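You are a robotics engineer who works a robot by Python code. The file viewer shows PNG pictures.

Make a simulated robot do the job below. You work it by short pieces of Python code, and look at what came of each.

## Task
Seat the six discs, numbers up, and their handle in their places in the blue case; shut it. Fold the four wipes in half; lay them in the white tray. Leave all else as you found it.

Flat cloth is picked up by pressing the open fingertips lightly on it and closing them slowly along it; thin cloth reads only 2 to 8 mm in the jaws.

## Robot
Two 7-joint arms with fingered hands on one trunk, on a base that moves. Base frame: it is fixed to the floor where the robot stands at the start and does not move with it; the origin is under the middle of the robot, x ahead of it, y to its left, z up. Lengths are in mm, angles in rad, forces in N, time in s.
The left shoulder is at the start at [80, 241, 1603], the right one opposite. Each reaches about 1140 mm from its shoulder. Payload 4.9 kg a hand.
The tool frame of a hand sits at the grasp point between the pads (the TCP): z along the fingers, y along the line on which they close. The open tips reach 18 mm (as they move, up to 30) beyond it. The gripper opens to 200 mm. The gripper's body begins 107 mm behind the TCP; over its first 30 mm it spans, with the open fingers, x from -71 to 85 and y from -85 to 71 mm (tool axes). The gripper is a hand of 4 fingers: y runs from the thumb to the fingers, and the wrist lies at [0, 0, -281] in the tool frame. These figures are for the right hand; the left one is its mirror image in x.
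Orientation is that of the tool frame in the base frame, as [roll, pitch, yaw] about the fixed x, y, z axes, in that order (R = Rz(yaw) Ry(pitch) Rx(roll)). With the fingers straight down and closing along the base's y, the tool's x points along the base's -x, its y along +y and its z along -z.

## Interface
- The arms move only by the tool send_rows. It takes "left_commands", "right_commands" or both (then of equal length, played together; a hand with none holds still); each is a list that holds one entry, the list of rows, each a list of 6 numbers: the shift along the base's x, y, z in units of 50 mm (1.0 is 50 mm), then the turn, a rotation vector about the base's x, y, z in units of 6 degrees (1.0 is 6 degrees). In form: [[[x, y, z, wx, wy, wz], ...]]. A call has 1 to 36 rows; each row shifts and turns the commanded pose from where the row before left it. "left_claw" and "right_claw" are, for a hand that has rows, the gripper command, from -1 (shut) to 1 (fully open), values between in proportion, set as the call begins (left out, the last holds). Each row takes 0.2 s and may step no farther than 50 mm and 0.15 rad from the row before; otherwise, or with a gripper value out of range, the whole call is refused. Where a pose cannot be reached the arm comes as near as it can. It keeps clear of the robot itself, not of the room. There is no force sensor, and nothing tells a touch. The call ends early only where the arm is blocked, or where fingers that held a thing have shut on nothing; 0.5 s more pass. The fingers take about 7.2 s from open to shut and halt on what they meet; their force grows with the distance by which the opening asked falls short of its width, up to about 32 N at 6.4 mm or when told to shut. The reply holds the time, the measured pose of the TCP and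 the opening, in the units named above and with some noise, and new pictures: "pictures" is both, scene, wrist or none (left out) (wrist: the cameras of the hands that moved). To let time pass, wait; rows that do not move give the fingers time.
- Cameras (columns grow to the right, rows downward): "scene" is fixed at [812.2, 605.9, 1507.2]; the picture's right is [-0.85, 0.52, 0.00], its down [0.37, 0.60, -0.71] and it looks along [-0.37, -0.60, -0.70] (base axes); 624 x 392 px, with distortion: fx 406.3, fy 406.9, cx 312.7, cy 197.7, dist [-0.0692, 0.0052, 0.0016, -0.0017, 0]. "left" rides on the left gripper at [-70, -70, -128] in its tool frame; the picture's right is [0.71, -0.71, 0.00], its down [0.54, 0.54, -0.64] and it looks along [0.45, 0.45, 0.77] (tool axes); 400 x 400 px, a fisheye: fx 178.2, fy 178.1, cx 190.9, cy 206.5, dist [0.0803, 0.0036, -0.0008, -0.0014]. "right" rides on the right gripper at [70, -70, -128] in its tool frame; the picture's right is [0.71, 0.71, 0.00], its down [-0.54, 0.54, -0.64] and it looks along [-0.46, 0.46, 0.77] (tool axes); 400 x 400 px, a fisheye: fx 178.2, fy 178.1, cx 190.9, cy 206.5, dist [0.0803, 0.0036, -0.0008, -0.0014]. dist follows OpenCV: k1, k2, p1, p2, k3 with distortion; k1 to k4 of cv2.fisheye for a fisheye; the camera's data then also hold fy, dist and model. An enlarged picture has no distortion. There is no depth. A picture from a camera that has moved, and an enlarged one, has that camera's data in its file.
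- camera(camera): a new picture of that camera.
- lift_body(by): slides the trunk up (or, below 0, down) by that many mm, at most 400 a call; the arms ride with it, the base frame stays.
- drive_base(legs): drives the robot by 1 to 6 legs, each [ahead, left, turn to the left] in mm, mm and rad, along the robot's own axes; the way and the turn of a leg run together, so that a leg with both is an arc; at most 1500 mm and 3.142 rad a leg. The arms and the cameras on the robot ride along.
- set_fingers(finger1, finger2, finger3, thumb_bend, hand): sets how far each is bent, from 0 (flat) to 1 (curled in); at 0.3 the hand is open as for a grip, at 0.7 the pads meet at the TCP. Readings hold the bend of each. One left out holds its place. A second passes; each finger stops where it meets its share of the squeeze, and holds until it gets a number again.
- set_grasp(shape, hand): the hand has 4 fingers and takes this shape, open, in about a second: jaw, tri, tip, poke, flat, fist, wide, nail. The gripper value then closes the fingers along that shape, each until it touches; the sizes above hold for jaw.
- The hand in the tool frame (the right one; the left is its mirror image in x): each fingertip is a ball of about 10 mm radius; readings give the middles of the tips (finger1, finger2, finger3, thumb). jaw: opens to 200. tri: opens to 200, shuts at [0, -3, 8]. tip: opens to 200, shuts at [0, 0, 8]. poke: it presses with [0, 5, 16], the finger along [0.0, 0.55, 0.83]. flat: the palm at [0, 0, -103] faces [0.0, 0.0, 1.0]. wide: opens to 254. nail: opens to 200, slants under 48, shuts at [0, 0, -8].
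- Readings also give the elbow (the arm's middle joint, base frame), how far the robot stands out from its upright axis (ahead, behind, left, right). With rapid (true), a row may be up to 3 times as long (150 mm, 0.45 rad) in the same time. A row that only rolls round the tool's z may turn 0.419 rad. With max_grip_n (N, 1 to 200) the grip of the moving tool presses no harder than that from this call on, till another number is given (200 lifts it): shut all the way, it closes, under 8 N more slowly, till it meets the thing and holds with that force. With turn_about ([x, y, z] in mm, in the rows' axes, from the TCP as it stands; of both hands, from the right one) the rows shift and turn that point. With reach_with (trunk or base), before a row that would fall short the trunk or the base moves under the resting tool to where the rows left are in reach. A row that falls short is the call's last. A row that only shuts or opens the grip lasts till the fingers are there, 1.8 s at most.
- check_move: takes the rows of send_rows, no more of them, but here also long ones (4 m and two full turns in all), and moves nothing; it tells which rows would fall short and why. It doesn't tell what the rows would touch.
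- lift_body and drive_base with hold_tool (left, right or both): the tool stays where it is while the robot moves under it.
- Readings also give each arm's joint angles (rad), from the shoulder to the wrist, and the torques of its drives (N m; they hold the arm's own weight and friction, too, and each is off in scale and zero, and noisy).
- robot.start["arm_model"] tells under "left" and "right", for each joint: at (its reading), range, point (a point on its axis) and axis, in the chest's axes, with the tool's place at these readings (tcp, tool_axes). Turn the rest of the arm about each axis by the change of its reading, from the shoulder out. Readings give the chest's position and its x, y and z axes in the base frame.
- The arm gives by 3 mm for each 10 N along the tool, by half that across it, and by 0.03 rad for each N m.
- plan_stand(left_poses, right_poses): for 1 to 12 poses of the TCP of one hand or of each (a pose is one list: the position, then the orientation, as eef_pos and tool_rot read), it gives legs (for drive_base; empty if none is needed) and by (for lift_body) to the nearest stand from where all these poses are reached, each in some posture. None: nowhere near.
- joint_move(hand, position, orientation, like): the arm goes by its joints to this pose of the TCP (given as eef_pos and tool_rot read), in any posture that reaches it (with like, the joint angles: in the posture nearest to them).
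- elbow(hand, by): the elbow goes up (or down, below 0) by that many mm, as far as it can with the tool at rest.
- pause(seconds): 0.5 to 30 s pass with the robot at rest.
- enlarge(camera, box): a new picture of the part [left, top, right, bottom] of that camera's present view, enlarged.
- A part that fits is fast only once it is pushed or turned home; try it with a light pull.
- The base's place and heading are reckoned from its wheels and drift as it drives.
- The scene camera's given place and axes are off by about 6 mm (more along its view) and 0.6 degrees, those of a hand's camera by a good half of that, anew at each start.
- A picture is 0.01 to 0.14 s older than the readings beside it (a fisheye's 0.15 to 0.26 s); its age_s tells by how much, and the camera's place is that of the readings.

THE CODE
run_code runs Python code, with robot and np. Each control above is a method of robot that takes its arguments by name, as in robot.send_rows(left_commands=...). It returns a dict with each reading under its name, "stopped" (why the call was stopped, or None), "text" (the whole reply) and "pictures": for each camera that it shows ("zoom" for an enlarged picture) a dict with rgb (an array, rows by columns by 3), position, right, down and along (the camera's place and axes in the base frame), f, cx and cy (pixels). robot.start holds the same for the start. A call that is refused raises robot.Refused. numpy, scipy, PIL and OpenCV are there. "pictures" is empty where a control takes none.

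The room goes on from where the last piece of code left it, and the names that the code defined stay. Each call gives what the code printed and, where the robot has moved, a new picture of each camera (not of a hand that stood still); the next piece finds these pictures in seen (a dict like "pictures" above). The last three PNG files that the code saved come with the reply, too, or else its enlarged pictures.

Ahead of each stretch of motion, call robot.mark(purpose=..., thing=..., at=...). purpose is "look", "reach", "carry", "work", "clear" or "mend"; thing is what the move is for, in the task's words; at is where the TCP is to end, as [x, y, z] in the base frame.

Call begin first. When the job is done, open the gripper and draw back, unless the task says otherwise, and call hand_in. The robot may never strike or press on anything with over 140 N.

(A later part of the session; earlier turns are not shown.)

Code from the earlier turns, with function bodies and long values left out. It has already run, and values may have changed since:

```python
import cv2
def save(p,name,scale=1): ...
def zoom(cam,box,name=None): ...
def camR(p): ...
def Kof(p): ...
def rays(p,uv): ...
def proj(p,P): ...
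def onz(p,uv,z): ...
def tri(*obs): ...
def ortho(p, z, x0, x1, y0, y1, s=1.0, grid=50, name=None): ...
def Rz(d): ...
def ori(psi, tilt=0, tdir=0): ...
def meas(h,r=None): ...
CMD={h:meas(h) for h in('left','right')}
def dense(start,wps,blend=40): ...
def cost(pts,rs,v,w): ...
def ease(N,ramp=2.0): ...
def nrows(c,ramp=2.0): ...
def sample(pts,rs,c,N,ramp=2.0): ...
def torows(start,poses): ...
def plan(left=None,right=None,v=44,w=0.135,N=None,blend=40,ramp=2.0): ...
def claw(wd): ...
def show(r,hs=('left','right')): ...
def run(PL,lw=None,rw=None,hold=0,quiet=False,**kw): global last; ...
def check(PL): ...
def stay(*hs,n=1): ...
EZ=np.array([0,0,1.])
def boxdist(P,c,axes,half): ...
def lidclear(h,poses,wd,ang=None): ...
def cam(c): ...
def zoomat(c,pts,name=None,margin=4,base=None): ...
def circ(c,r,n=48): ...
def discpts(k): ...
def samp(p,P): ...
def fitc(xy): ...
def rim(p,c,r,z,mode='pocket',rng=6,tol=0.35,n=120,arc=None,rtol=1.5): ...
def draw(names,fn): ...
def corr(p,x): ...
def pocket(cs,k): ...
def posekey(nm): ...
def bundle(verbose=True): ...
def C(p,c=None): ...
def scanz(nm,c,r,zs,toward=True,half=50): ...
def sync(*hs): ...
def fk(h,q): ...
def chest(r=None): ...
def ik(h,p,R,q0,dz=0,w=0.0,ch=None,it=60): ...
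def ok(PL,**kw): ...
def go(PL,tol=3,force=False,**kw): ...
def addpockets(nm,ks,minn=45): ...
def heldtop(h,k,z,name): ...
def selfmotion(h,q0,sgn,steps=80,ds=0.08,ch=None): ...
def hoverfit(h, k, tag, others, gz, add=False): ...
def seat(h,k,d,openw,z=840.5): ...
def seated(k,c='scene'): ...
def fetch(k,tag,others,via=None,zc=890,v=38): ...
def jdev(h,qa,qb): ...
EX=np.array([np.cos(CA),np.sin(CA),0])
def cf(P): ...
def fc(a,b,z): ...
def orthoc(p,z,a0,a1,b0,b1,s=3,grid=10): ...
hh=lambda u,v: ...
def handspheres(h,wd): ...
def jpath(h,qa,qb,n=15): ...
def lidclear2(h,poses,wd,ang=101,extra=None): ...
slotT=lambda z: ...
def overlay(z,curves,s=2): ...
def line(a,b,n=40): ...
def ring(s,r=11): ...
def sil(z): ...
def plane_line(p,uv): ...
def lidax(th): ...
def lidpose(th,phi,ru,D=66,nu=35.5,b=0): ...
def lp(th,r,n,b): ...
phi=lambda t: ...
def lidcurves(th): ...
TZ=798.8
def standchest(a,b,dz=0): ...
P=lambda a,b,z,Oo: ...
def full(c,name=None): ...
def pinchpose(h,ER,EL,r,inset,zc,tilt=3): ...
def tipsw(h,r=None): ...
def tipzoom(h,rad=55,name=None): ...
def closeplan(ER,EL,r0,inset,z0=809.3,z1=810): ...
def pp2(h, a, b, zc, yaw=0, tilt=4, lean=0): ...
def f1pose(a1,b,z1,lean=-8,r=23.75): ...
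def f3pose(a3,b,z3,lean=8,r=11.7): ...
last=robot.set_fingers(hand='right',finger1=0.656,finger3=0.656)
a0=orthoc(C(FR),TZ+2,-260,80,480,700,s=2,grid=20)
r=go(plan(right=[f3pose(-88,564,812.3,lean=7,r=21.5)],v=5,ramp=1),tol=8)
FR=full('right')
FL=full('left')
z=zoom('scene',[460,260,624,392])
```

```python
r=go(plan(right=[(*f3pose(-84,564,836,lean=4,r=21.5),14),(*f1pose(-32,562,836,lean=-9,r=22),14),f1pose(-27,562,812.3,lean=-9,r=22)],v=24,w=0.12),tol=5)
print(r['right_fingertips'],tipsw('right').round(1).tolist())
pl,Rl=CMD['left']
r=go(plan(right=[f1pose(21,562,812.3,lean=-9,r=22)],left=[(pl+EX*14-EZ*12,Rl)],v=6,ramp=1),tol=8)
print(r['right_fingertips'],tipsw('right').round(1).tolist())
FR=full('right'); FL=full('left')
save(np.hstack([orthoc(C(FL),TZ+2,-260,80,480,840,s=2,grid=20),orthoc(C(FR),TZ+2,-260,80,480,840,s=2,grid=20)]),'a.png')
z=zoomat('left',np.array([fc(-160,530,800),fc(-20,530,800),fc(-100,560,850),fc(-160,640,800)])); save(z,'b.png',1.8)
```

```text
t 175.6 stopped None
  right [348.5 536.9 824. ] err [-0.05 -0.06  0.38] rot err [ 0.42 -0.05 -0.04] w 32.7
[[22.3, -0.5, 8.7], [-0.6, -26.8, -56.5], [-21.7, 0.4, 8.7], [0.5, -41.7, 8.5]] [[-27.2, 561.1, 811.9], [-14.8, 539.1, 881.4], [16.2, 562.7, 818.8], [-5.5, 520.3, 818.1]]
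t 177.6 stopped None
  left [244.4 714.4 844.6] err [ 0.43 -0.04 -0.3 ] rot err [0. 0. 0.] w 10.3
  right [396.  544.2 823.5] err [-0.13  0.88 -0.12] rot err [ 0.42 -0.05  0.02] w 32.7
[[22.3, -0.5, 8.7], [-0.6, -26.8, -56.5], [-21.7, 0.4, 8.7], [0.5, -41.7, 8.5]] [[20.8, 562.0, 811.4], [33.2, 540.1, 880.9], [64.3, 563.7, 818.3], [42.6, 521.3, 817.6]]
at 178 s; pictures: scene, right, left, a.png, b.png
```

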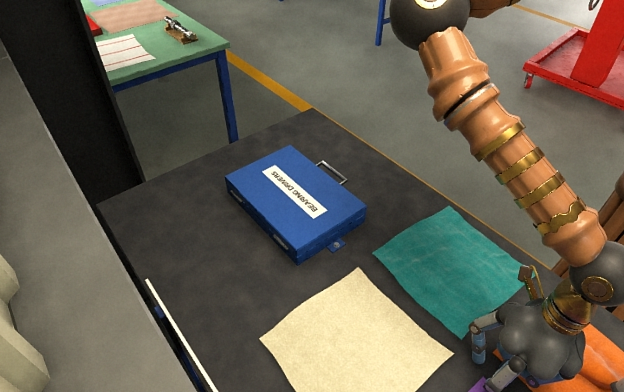

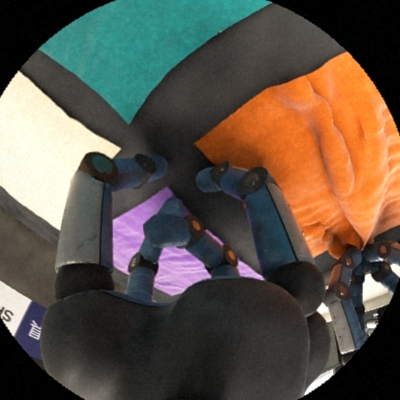

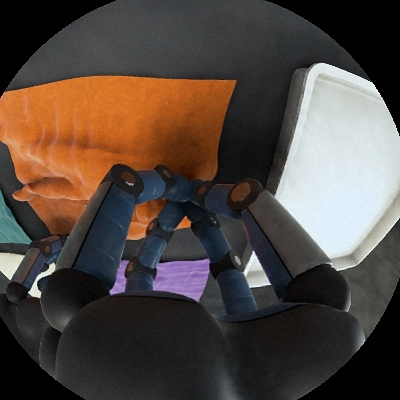

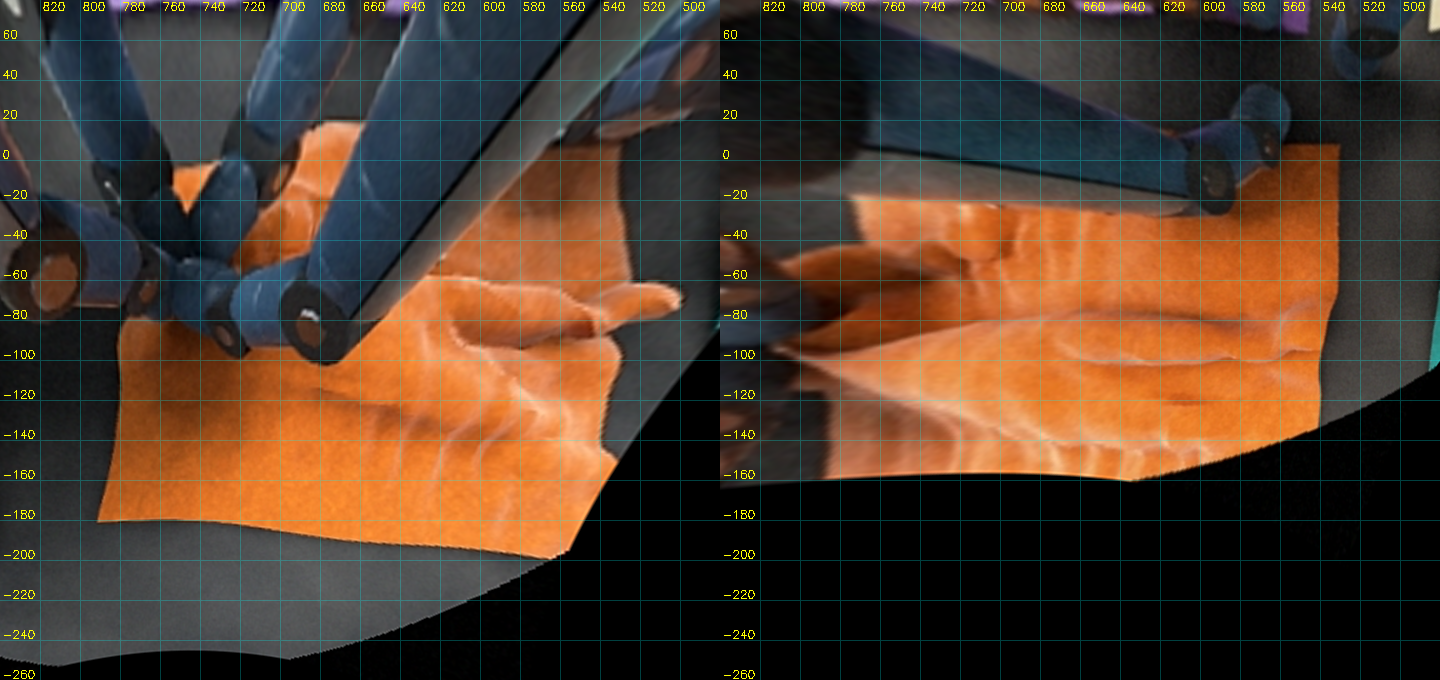

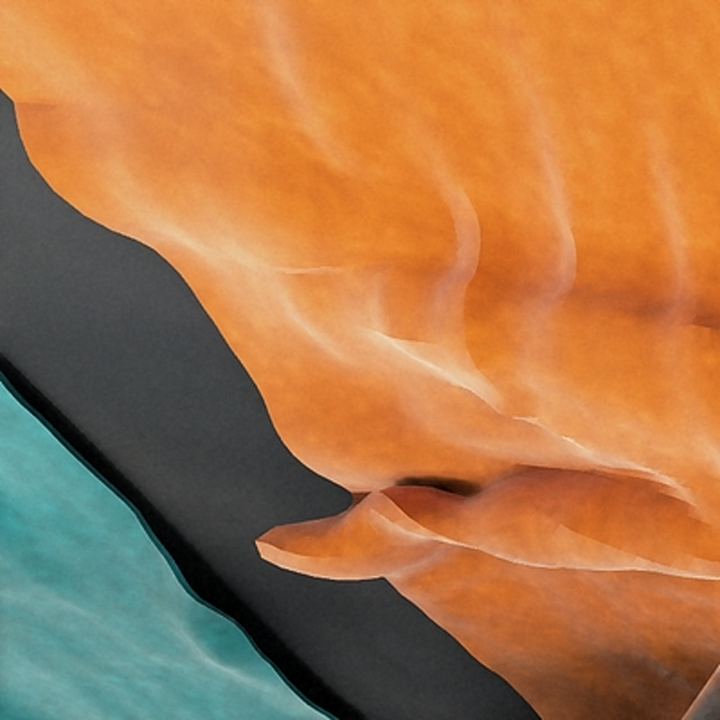

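```python
r=go(plan(right=[(*f1pose(16,562,826,lean=-9,r=22),8),(*f1pose(-16,562,826,lean=-9,r=22),8),f1pose(-19,562,811.0,lean=-9,r=22)],v=20),tol=5)
print(r['right_fingertips'],tipsw('right').round(1).tolist())
r=go(plan(right=[f1pose(21,562,811.0,lean=-9,r=22)],v=6,ramp=1),tol=8)
print(r['right_fingertips'],tipsw('right').round(1).tolist())
FR=full('right'); FL=full('left')
save(np.hstack([orthoc(C(FL),TZ+2,-260,80,480,840,s=2,grid=20),orthoc(C(FR),TZ+2,-260,80,480,840,s=2,grid=20)]),'a.png')
z=zoomat('left',np.array([fc(-160,530,800),fc(-20,530,800),fc(-100,560,850),fc(-160,640,800)])); save(z,'b.png',1.8)
```

```text
t 179.1 stopped None
  right [356.  538.4 822.3] err [-0.48  0.38 -0.02] rot err [ 0.42 -0.05 -0.04] w 31.9
[[20.7, 0.4, 7.2], [-0.6, -26.8, -56.5], [-21.7, 0.4, 8.7], [0.5, -41.7, 8.5]] [[-18.3, 562.6, 811.9], [-7.2, 539.6, 879.7], [23.8, 563.2, 817.1], [2.1, 520.8, 816.4]]
t 181.0 stopped None
  right [395.9 543.7 822.8] err [-0.23  0.38  0.48] rot err [0.39 0.18 0.02] w 32.7
[[23.3, -0.3, 8.6], [-0.6, -26.8, -56.5], [-21.7, 0.4, 8.7], [0.5, -41.7, 8.5]] [[19.6, 561.7, 810.7], [33.3, 539.6, 880.3], [64.1, 563.2, 817.5], [42.4, 520.8, 816.9]]
at 181 s; pictures: scene, a.png, b.png
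```

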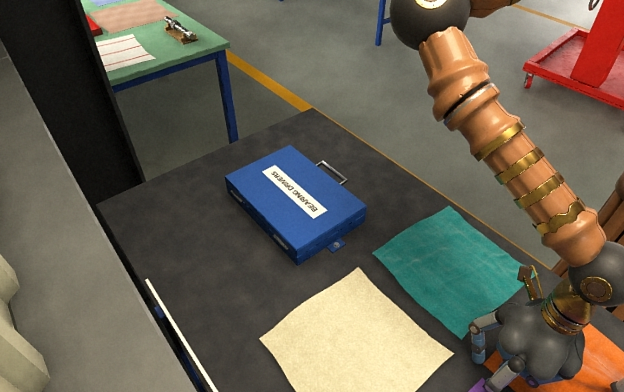

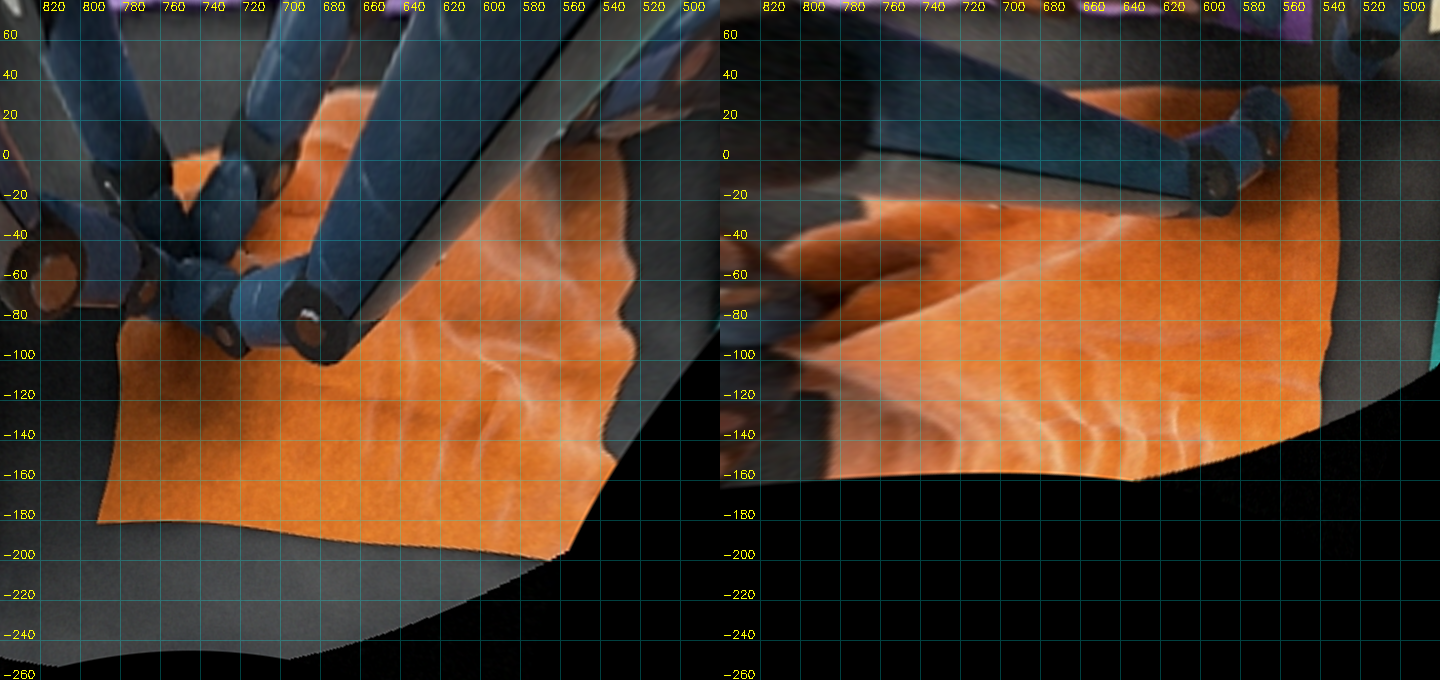

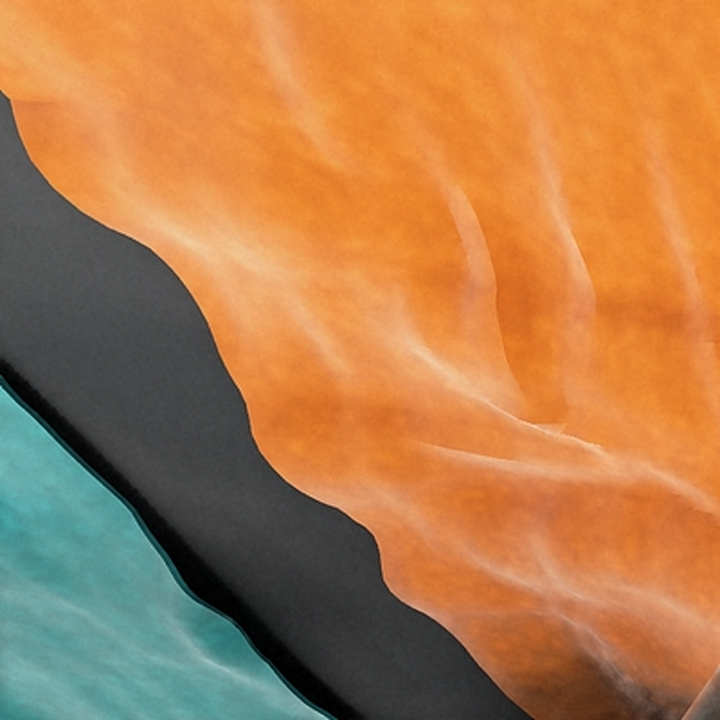

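```python
r=go(plan(right=[(*f1pose(18,562,832,lean=-6,r=22),12),(*f3pose(-57,562,832,lean=9,r=21.7),12),f3pose(-60,562,811.1,lean=9,r=21.7)],v=24,w=0.12),tol=5)
print(r['right_fingertips'],tipsw('right').round(1).tolist())
pl,Rl=CMD['left']
r=go(plan(right=[f3pose(-96,562,811.1,lean=9,r=21.7)],left=[(pl-EX*12,Rl)],v=5,ramp=1),tol=8)
print(r['right_fingertips'],tipsw('right').round(1).tolist())
FR=full('right'); FL=full('left')
save(np.hstack([orthoc(C(FL),TZ+2,-260,80,480,840,s=2,grid=20),orthoc(C(FR),TZ+2,-260,80,480,840,s=2,grid=20)]),'a.png')
z=zoomat('left',np.array([fc(-160,530,800),fc(-40,530,800),fc(-100,560,850),fc(-160,640,800)]))
save(np.hstack([cv2.resize(q['rgb'],None,fx=1.8,fy=1.8,interpolation=cv2.INTER_CUBIC) for q in(tipzoom('right',60),z)]),'b.png')
z=zoom('scene',[460,260,624,392]); save(z,'c.png',1.8)
```

```text
t 183.1 stopped None
  right [275.8 527.7 822.7] err [0.27 0.46 0.32] rot err [ 0.39  0.17 -0.17] w 32.3
[[22.6, -0.2, 7.9], [-0.6, -26.8, -56.5], [-21.7, 0.4, 8.7], [0.5, -41.7, 8.5]] [[-103.4, 561.9, 818.5], [-69.7, 539.9, 879.9], [-59.8, 563.2, 810.7], [-80.6, 520.8, 817.0]]
t 185.1 stopped None
  left [232.7 713.1 844.5] err [ 0.62  0.25 -0.4 ] rot err [-0.03 -0.05  0.05] w 10.3
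  right [240.8 522.9 822.8] err [0.95 0.43 0.42] rot err [ 0.4   0.06 -0.28] w 32.3
[[22.6, -0.2, 7.9], [-0.6, -26.8, -56.5], [-21.7, 0.4, 8.7], [0.5, -41.7, 8.5]] [[-138.7, 561.9, 818.6], [-105.2, 539.8, 880.1], [-95.1, 563.0, 810.8], [-116.0, 520.7, 817.1]]
at 185 s; pictures: scene, right, left, a.png, b.png, c.png
```

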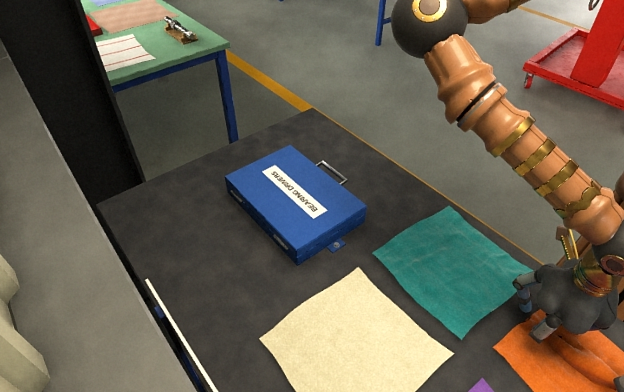

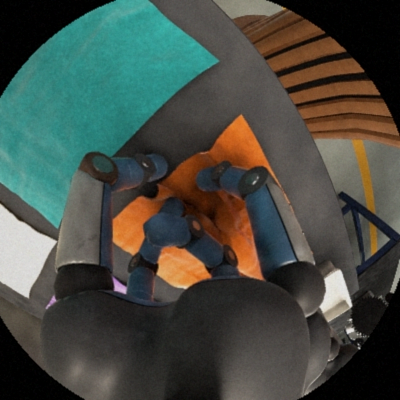

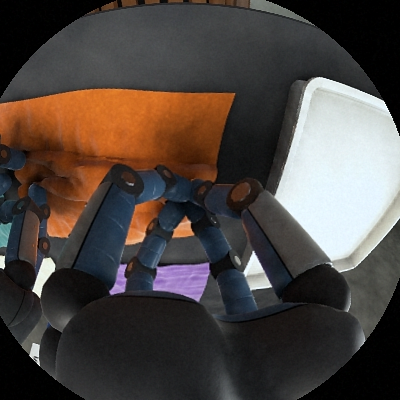

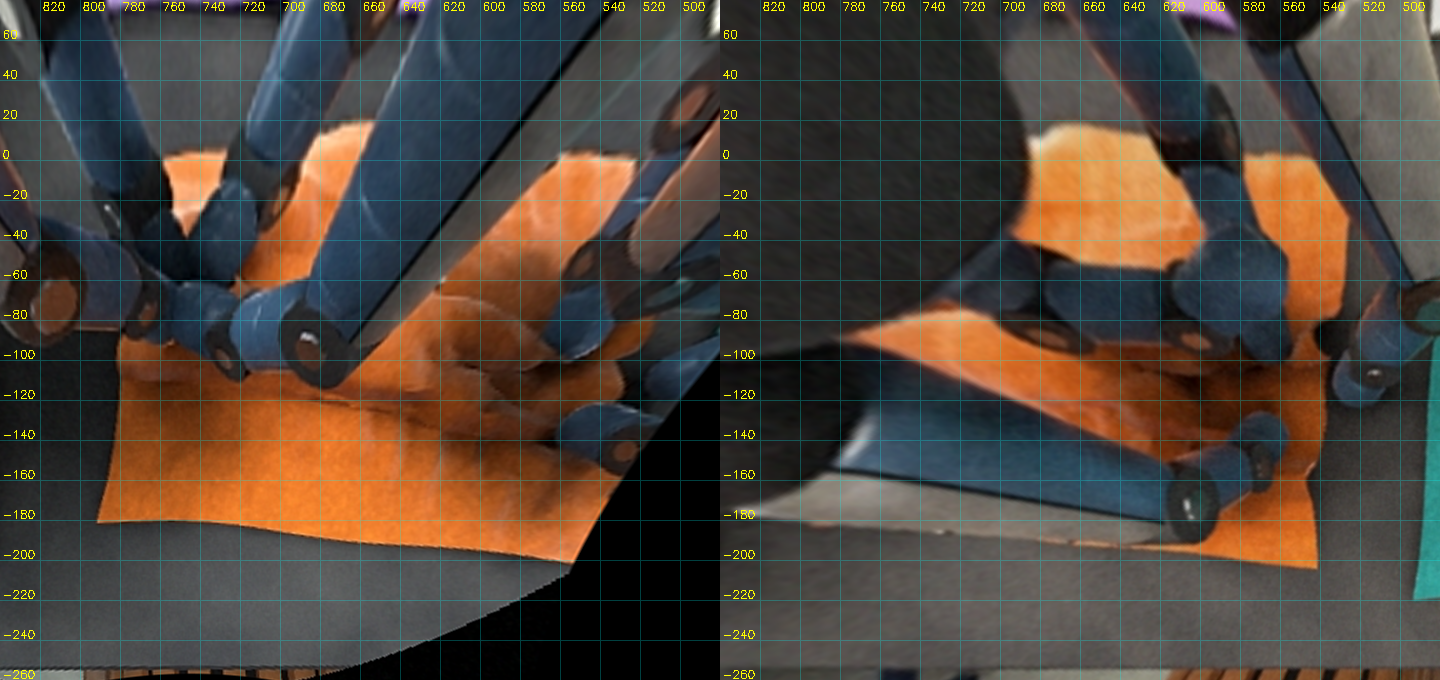

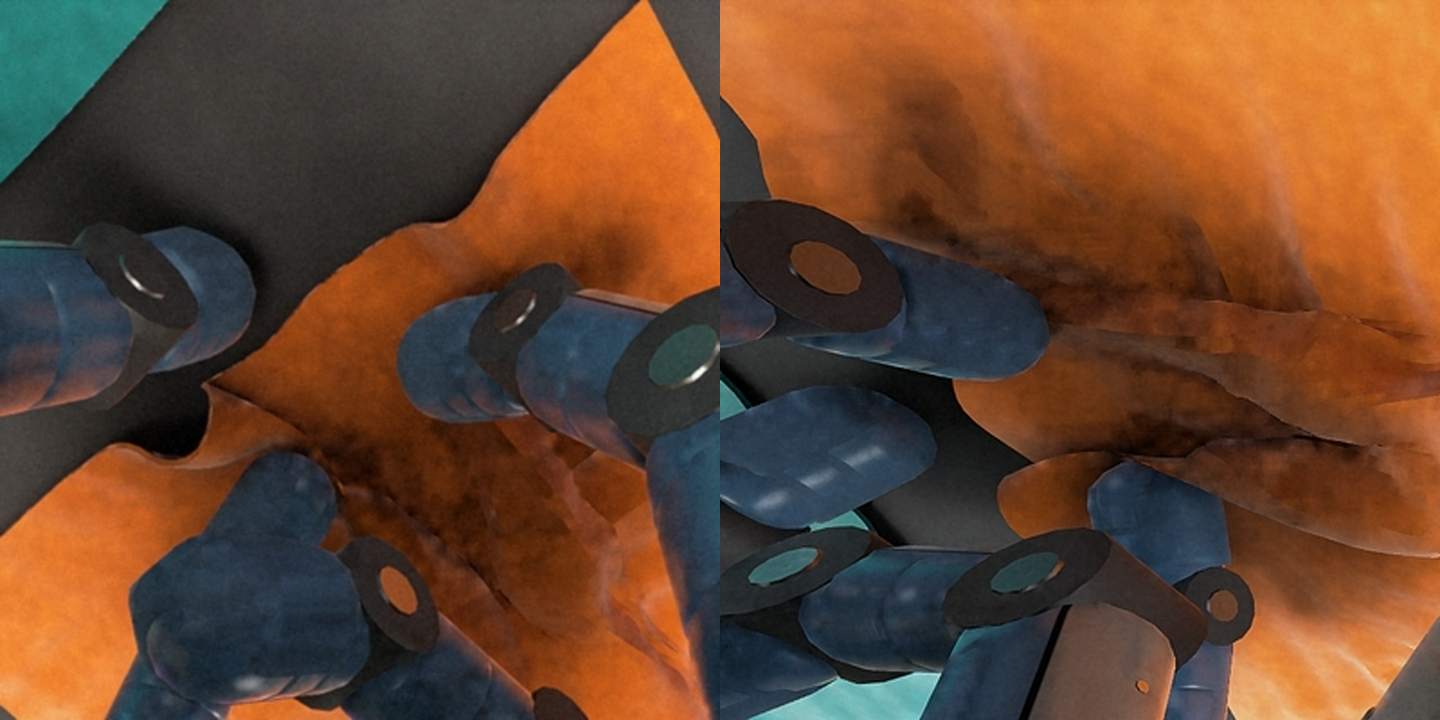

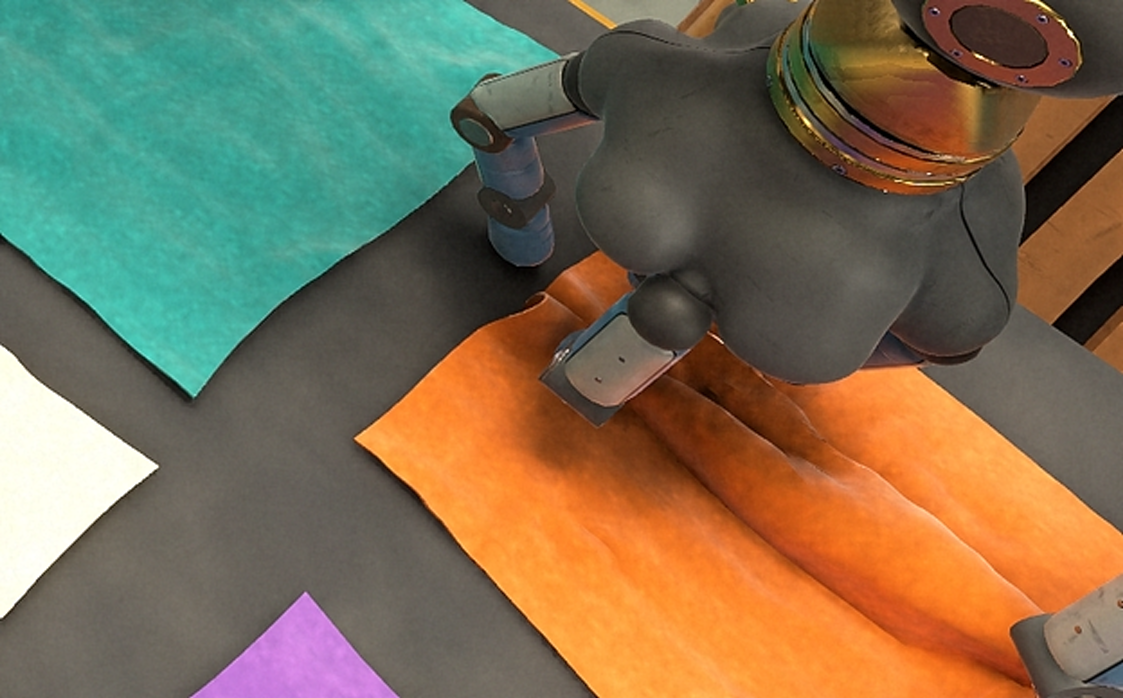

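```python
r=go(plan(right=[(*f3pose(-93,562,826,lean=7,r=21.7),8),pp2('right',-100,564,842,yaw=1)],v=16,w=0.1),tol=5)
def views(a0=-260,a1=80,ac=-100):
    FR=full('right'); FL=full('left')
    save(np.hstack([orthoc(C(FL),TZ+2,a0,a1,480,840,s=2,grid=20),orthoc(C(FR),TZ+2,a0,a1,480,840,s=2,grid=20)]),'a.png')
    z=zoomat('left',np.array([fc(ac-60,530,800),fc(ac+60,530,800),fc(ac,560,850),fc(ac-60,640,800)]),'lv'); zr=tipzoom('right',70,'rv')
    save(np.hstack([cv2.resize(q['rgb'],None,fx=1.8,fy=1.8,interpolation=cv2.INTER_CUBIC) for q in(zr,z)]),'b.png')
    z=zoom('scene',[460,260,624,392]); save(z,'c.png',1.8)
views()
```

```text
t 186.4 stopped None
  right [255.9 526.3 850.7] err [ 0.27 -0.27  0.72] rot err [ 0.38  0.23 -0.22] w 32.3
at 186 s; pictures: scene, right, a.png, b.png, c.png
```

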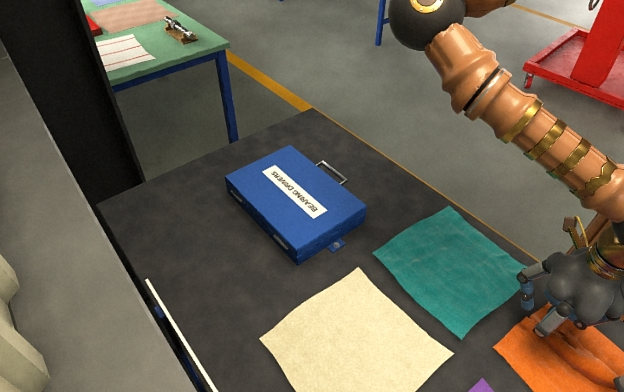

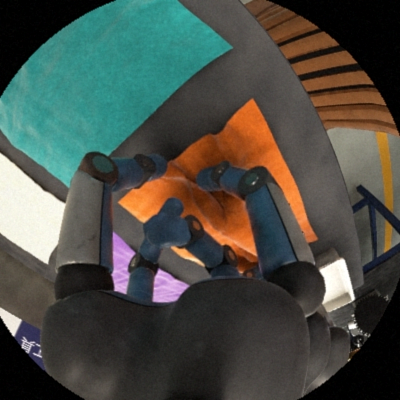

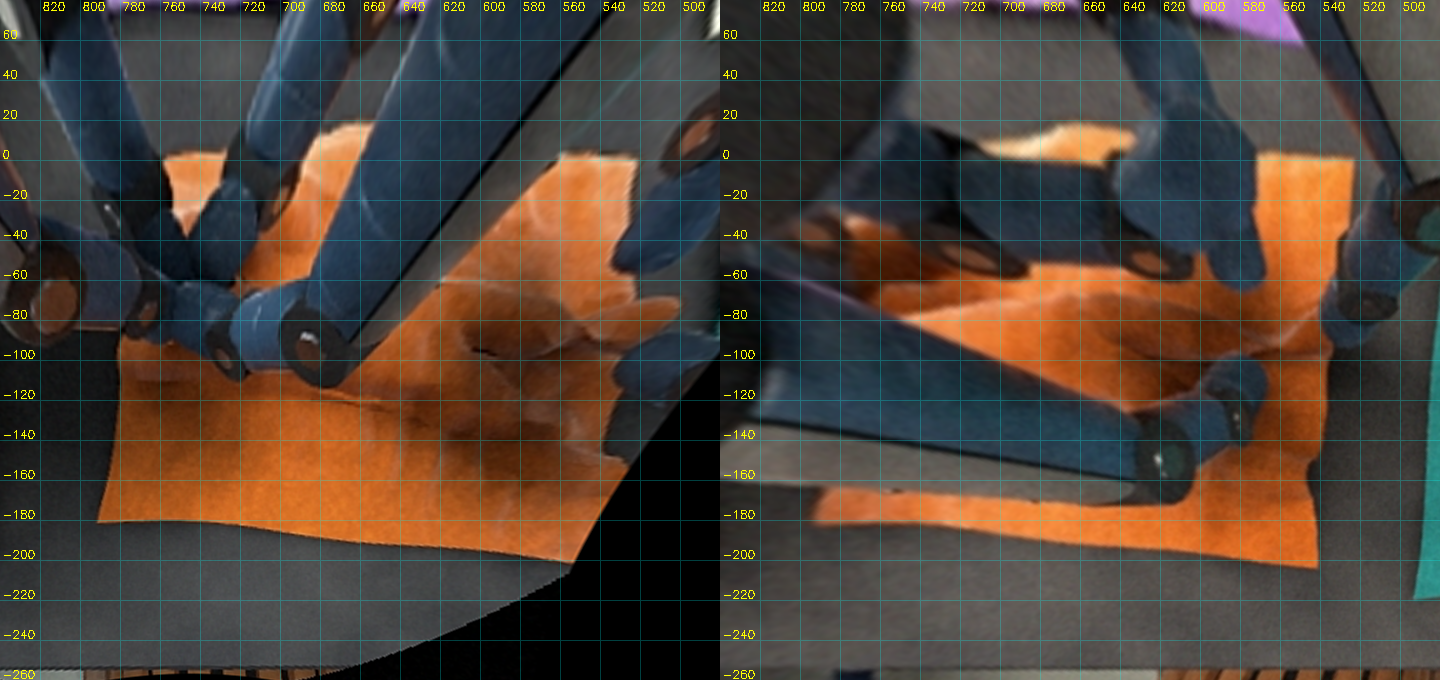

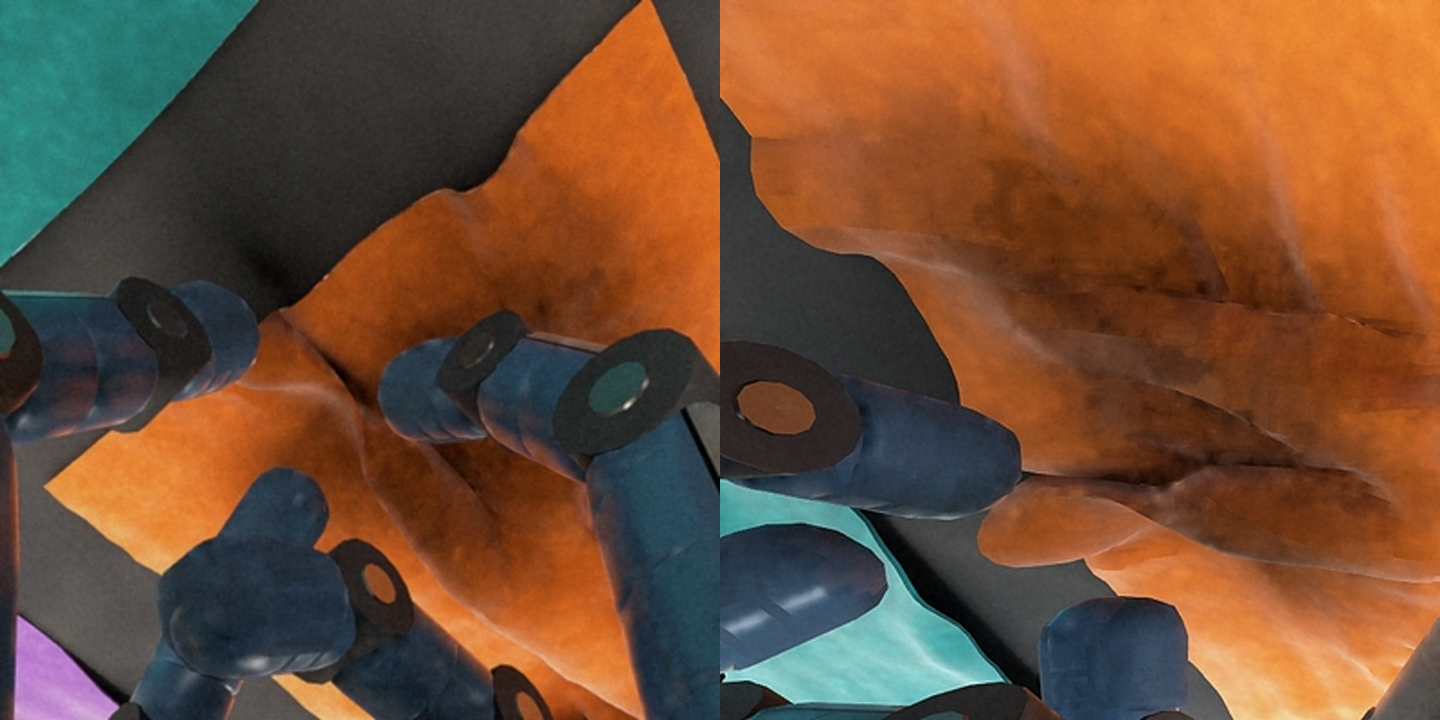

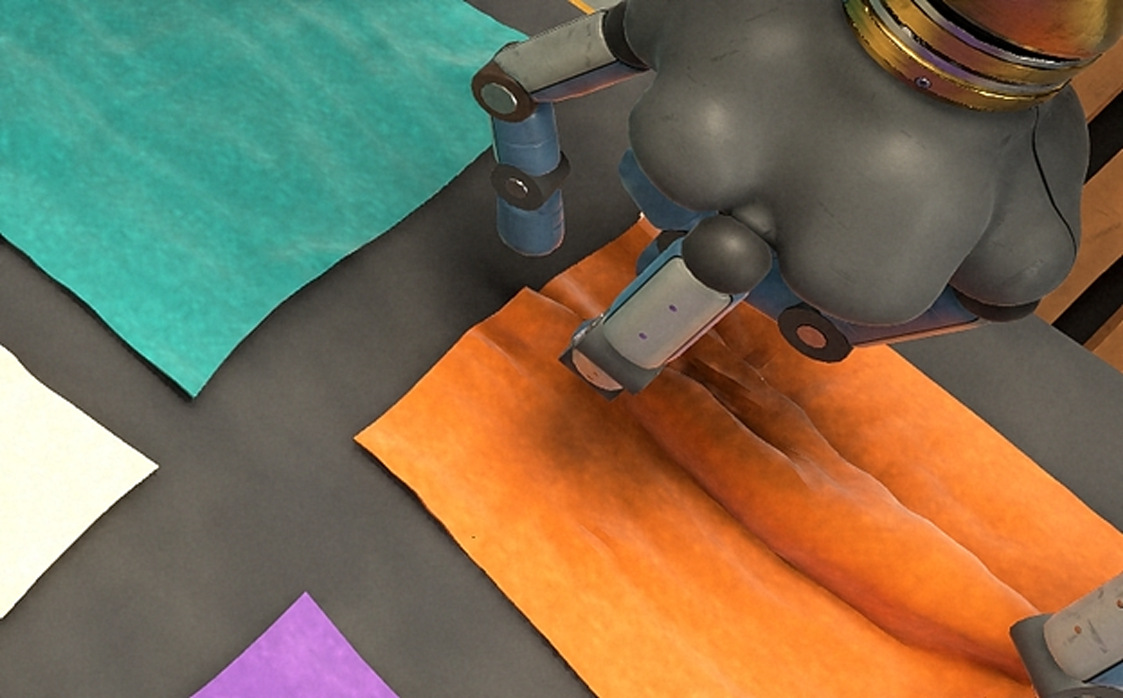

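```python
views()
print(tipsw('right').round(1)); print(tipsw('left').round(1))
print({k:v for k,v in last.items() if k not in('text','pictures')})
```

```text
[[-122.4  563.2  842.9]
 [ -98.7  541.   908.8]
 [ -78.1  564.4  841.9]
 [ -99.7  522.1  844.8]]
[[-106.1  743.8  842.3]
 [ -83.8  736.9  842.1]
 [ -89.4  750.5  836.9]
 [-100.3  756.   837.8]]
{'stopped': None, 'time_s': 186.4, 'left_eef_pos': [232.8, 713.1, 844.5], 'left_tool_rot': [-3.1, -0.042, 0.923], 'left_grip_width': 10.3, 'left_shape': 'jaw', 'left_bend': [0.71, 0.68, 0.71, 0.7], 'left_fingertips': [[-12.0, 0.4, 1.7], [-1.2, 21.1, 1.5], [4.3, 7.8, 7.5], [0.6, -3.9, 6.9]], 'left_joint angles': [0.862, 0.843, -2.176, 2.112, 0.651, -1.607, 0.698], 'left_joint torques': [0.07, 19.04, 7.45, 11.29, 0.07, -0.11, 0.0], 'left_elbow': [114.0, 1092.0, 1168.0], 'right_eef_pos': [255.9, 526.3, 850.7], 'right_tool_rot': [-3.079, -0.003, -2.995], 'right_grip_width': 32.3, 'right_shape': 'fingers', 'right_bend': [0.65, 1.0, 0.65, 0.57], 'right_fingertips': [[22.6, -0.2, 7.9], [-0.6, -26.8, -56.5], [-21.7, 0.4, 8.7], [0.5, -41.7, 8.5]], 'right_joint angles': [0.693, 1.215, -2.347, 2.18, 0.803, -1.286, 0.208], 'right_joint torques': [0.16, 23.8, 6.96, 5.26, 0.27, -0.22, 0.45], 'right_elbow': [355.0, 179.0, 1300.0], "right joints allow a turn about the tool's z of": [3.84, -3.491], 'trunk travel left (down, up)': [-501.0, 339.0], 'robot x, y, heading': [-123.1, 589.3, 0.151], 'stands out': [500.0, 300.0, 530.0, 560.0], 'chest position': [-120.6, 590.5, 1482.9], 'chest axes': [[0.9885, 0.1509, -0.0035], [-0.1509, 0.9885, 0.0002], [0.0035, 0.0003, 1.0]]}
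at 186 s; pictures: a.png, b.png, c.png
```

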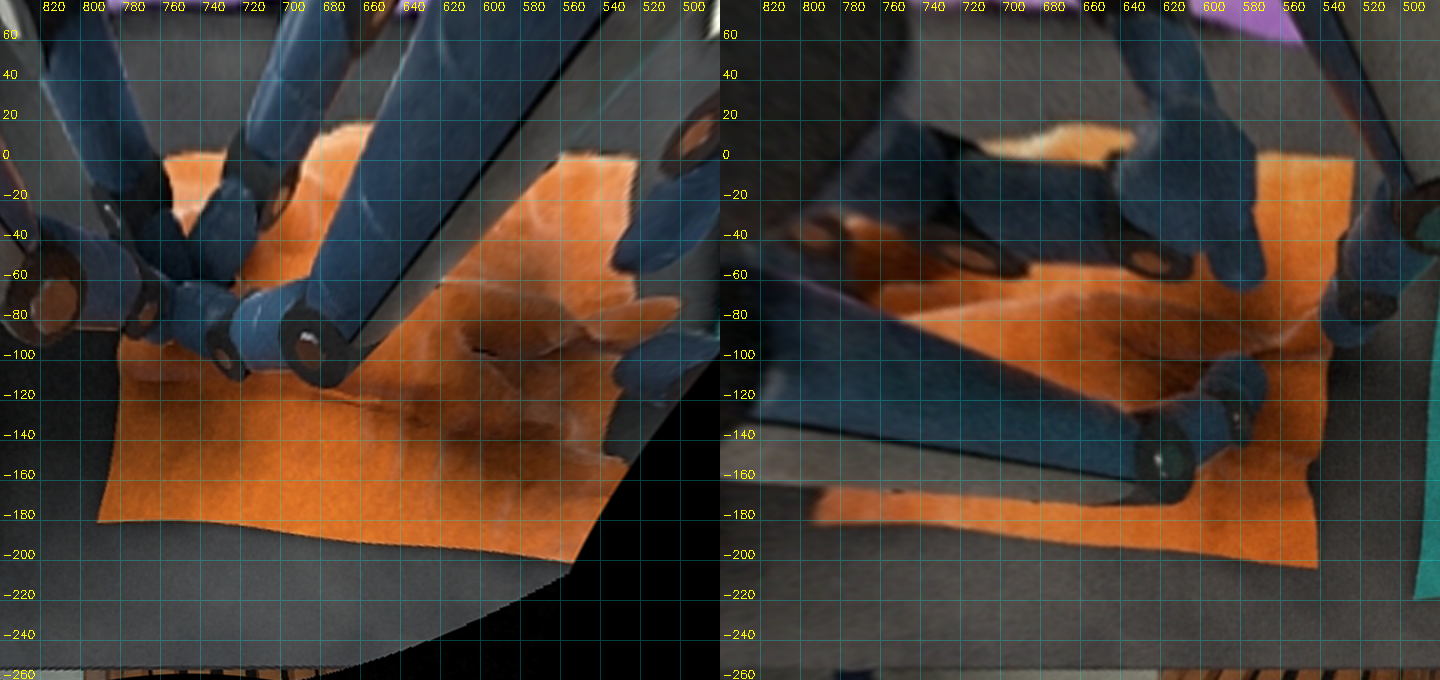

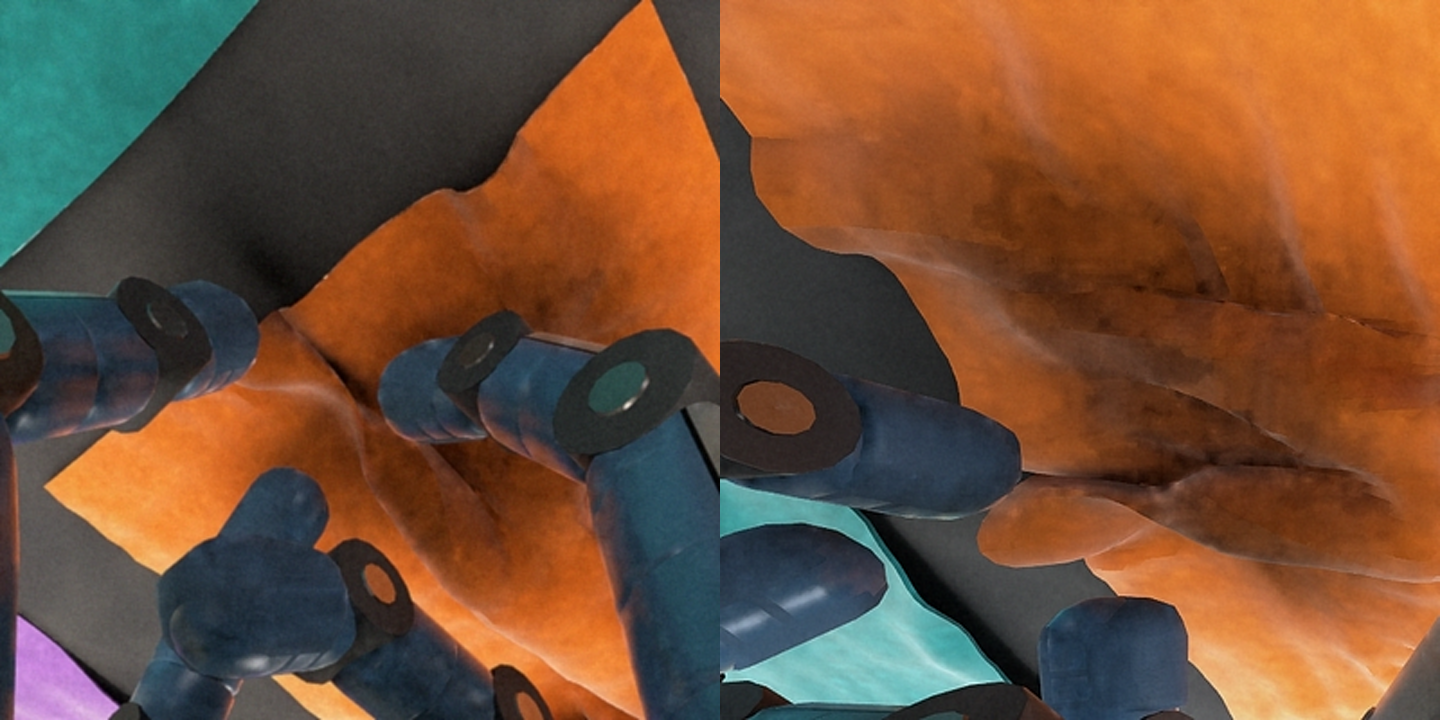

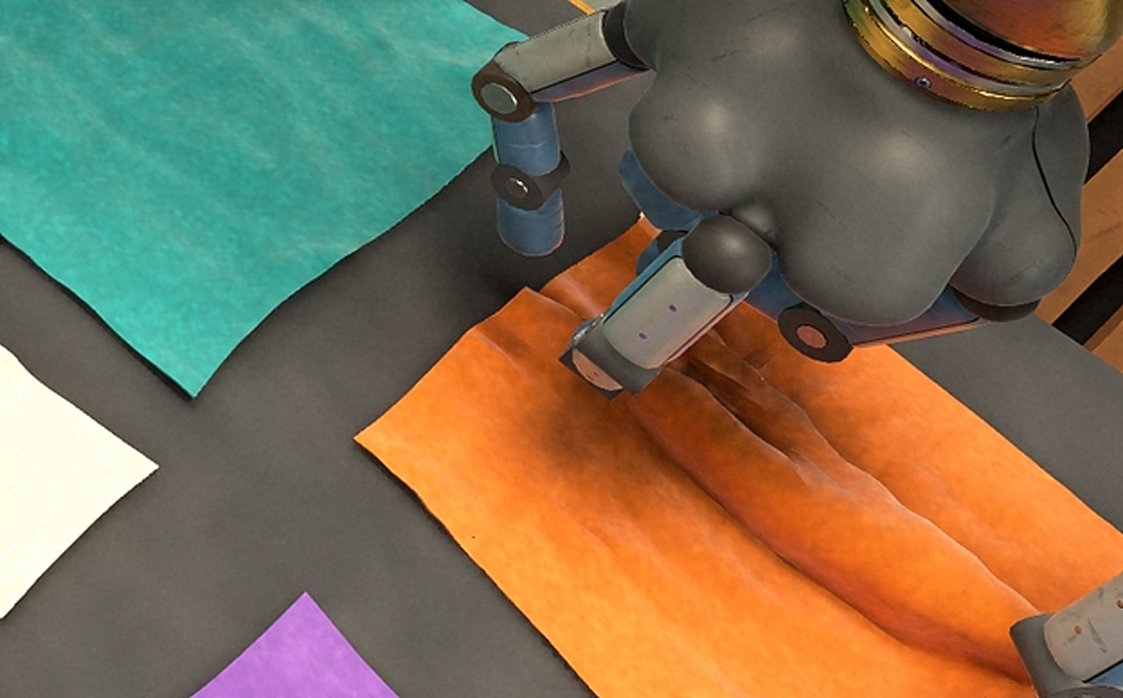

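```python
P=pp2('right',-102,562,811.8,yaw=1)
robot.mark(purpose='reach',thing='orange wipe',at=P[0].tolist())
last=robot.set_fingers(hand='right',finger1=0.62,finger3=0.62)
print(last['right_fingertips'])
go(plan(right=[pp2('right',-102,562,822,yaw=1),P],v=12),max_grip_n=25)
print(tipsw('right').round(1), meas('right')[0]-P[0])
views()
```

```text
[[29.4, 0.2, 8.2], [-0.6, -26.8, -56.5], [-28.7, -0.2, 7.8], [0.5, -41.7, 8.5]]
t 188.7 stopped None
  right [254.5 524.8 820.1] err [0.59 0.47 0.32] rot err [ 0.38  0.23 -0.22] w 35.7
[[-130.8  562.2  812. ]
 [-100.3  539.7  878.2]
 [ -72.7  562.7  812.2]
 [-101.3  520.8  814.2]] [0.59 0.47 0.32]
at 189 s; pictures: scene, right, a.png, b.png, c.png
```

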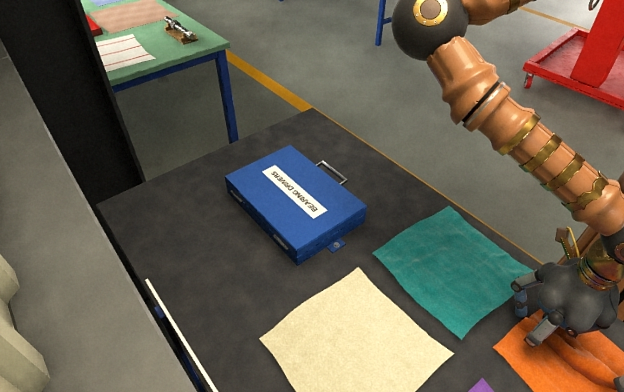

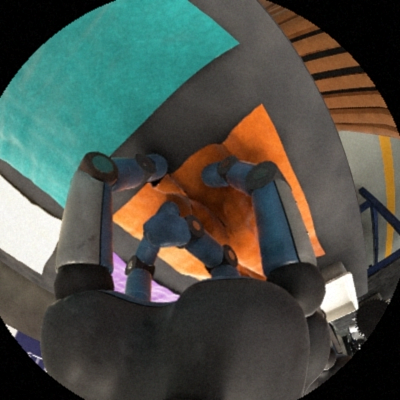

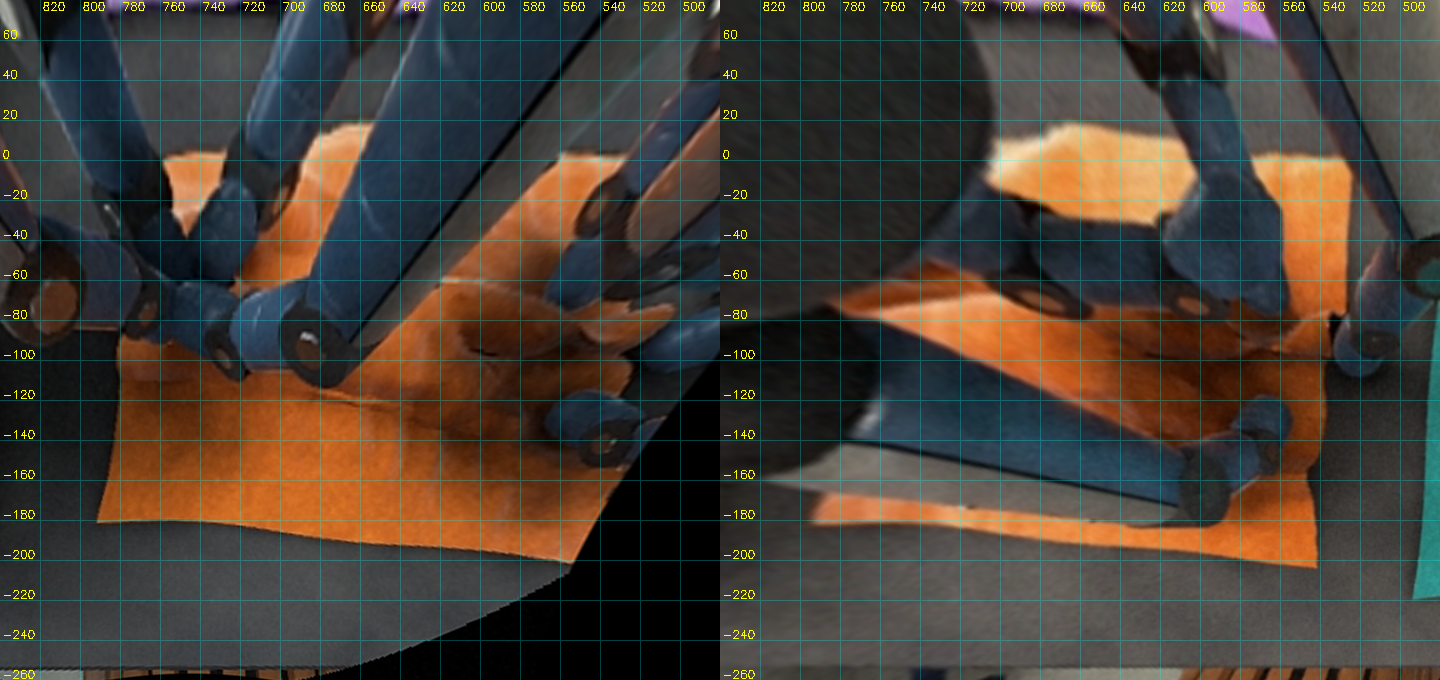

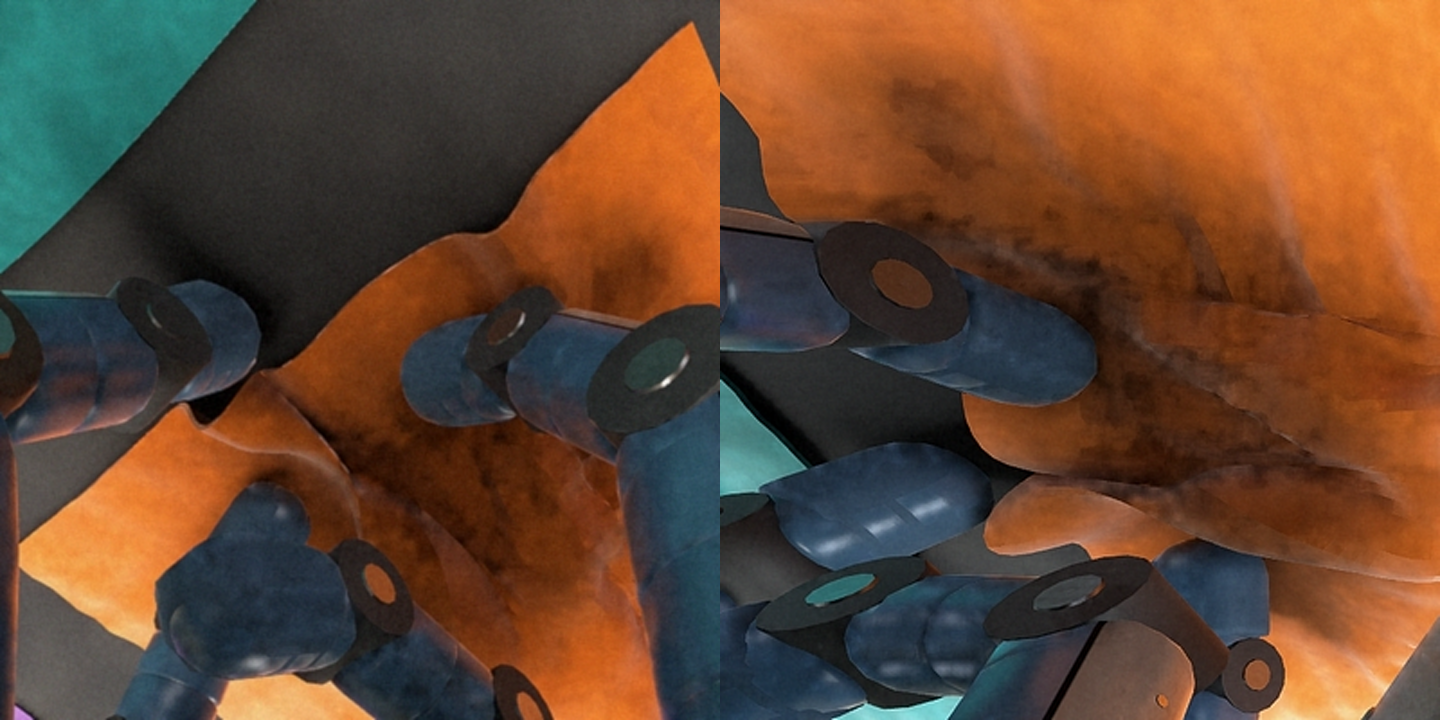

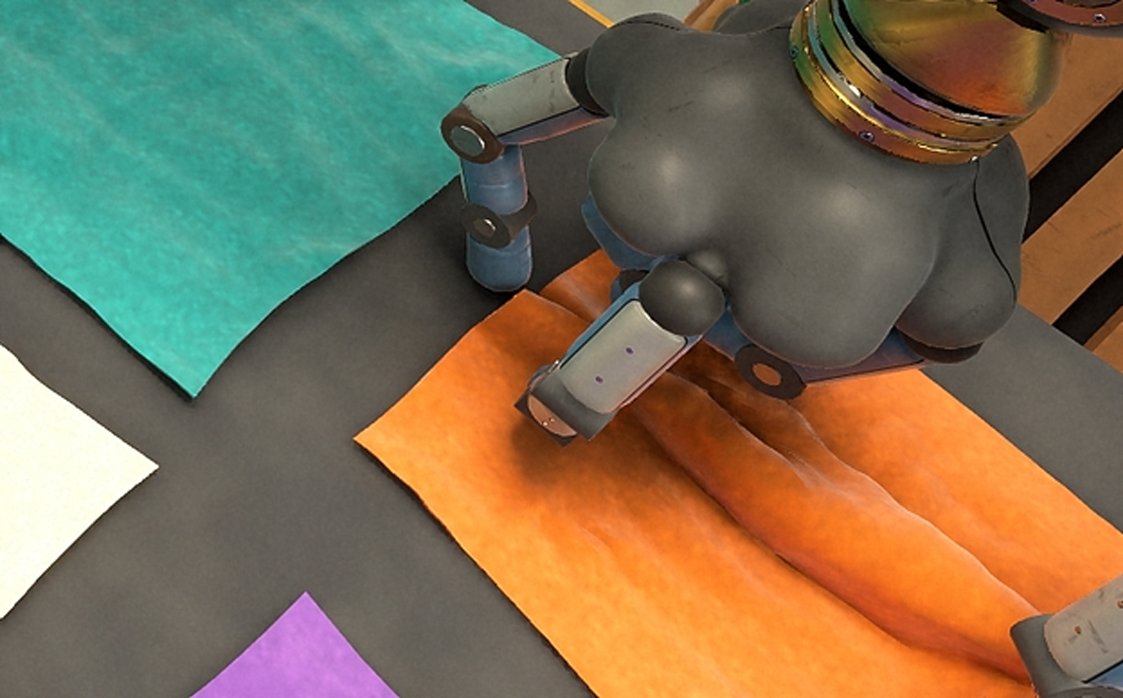

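```python
last=robot.set_fingers(hand='right',finger1=0.66,finger3=0.66)
print(tipsw('right').round(1), last['right_bend'], meas('right')[0]-CMD['right'][0])
views()
```

```text
[[-123.4  561.9  812. ]
 [-100.7  539.6  878.7]
 [ -82.6  562.8  812.3]
 [-101.8  520.7  814.7]] [0.65, 1.0, 0.66, 0.57] [0.09 0.27 0.82]
at 190 s; pictures: scene, right, a.png, b.png, c.png
```

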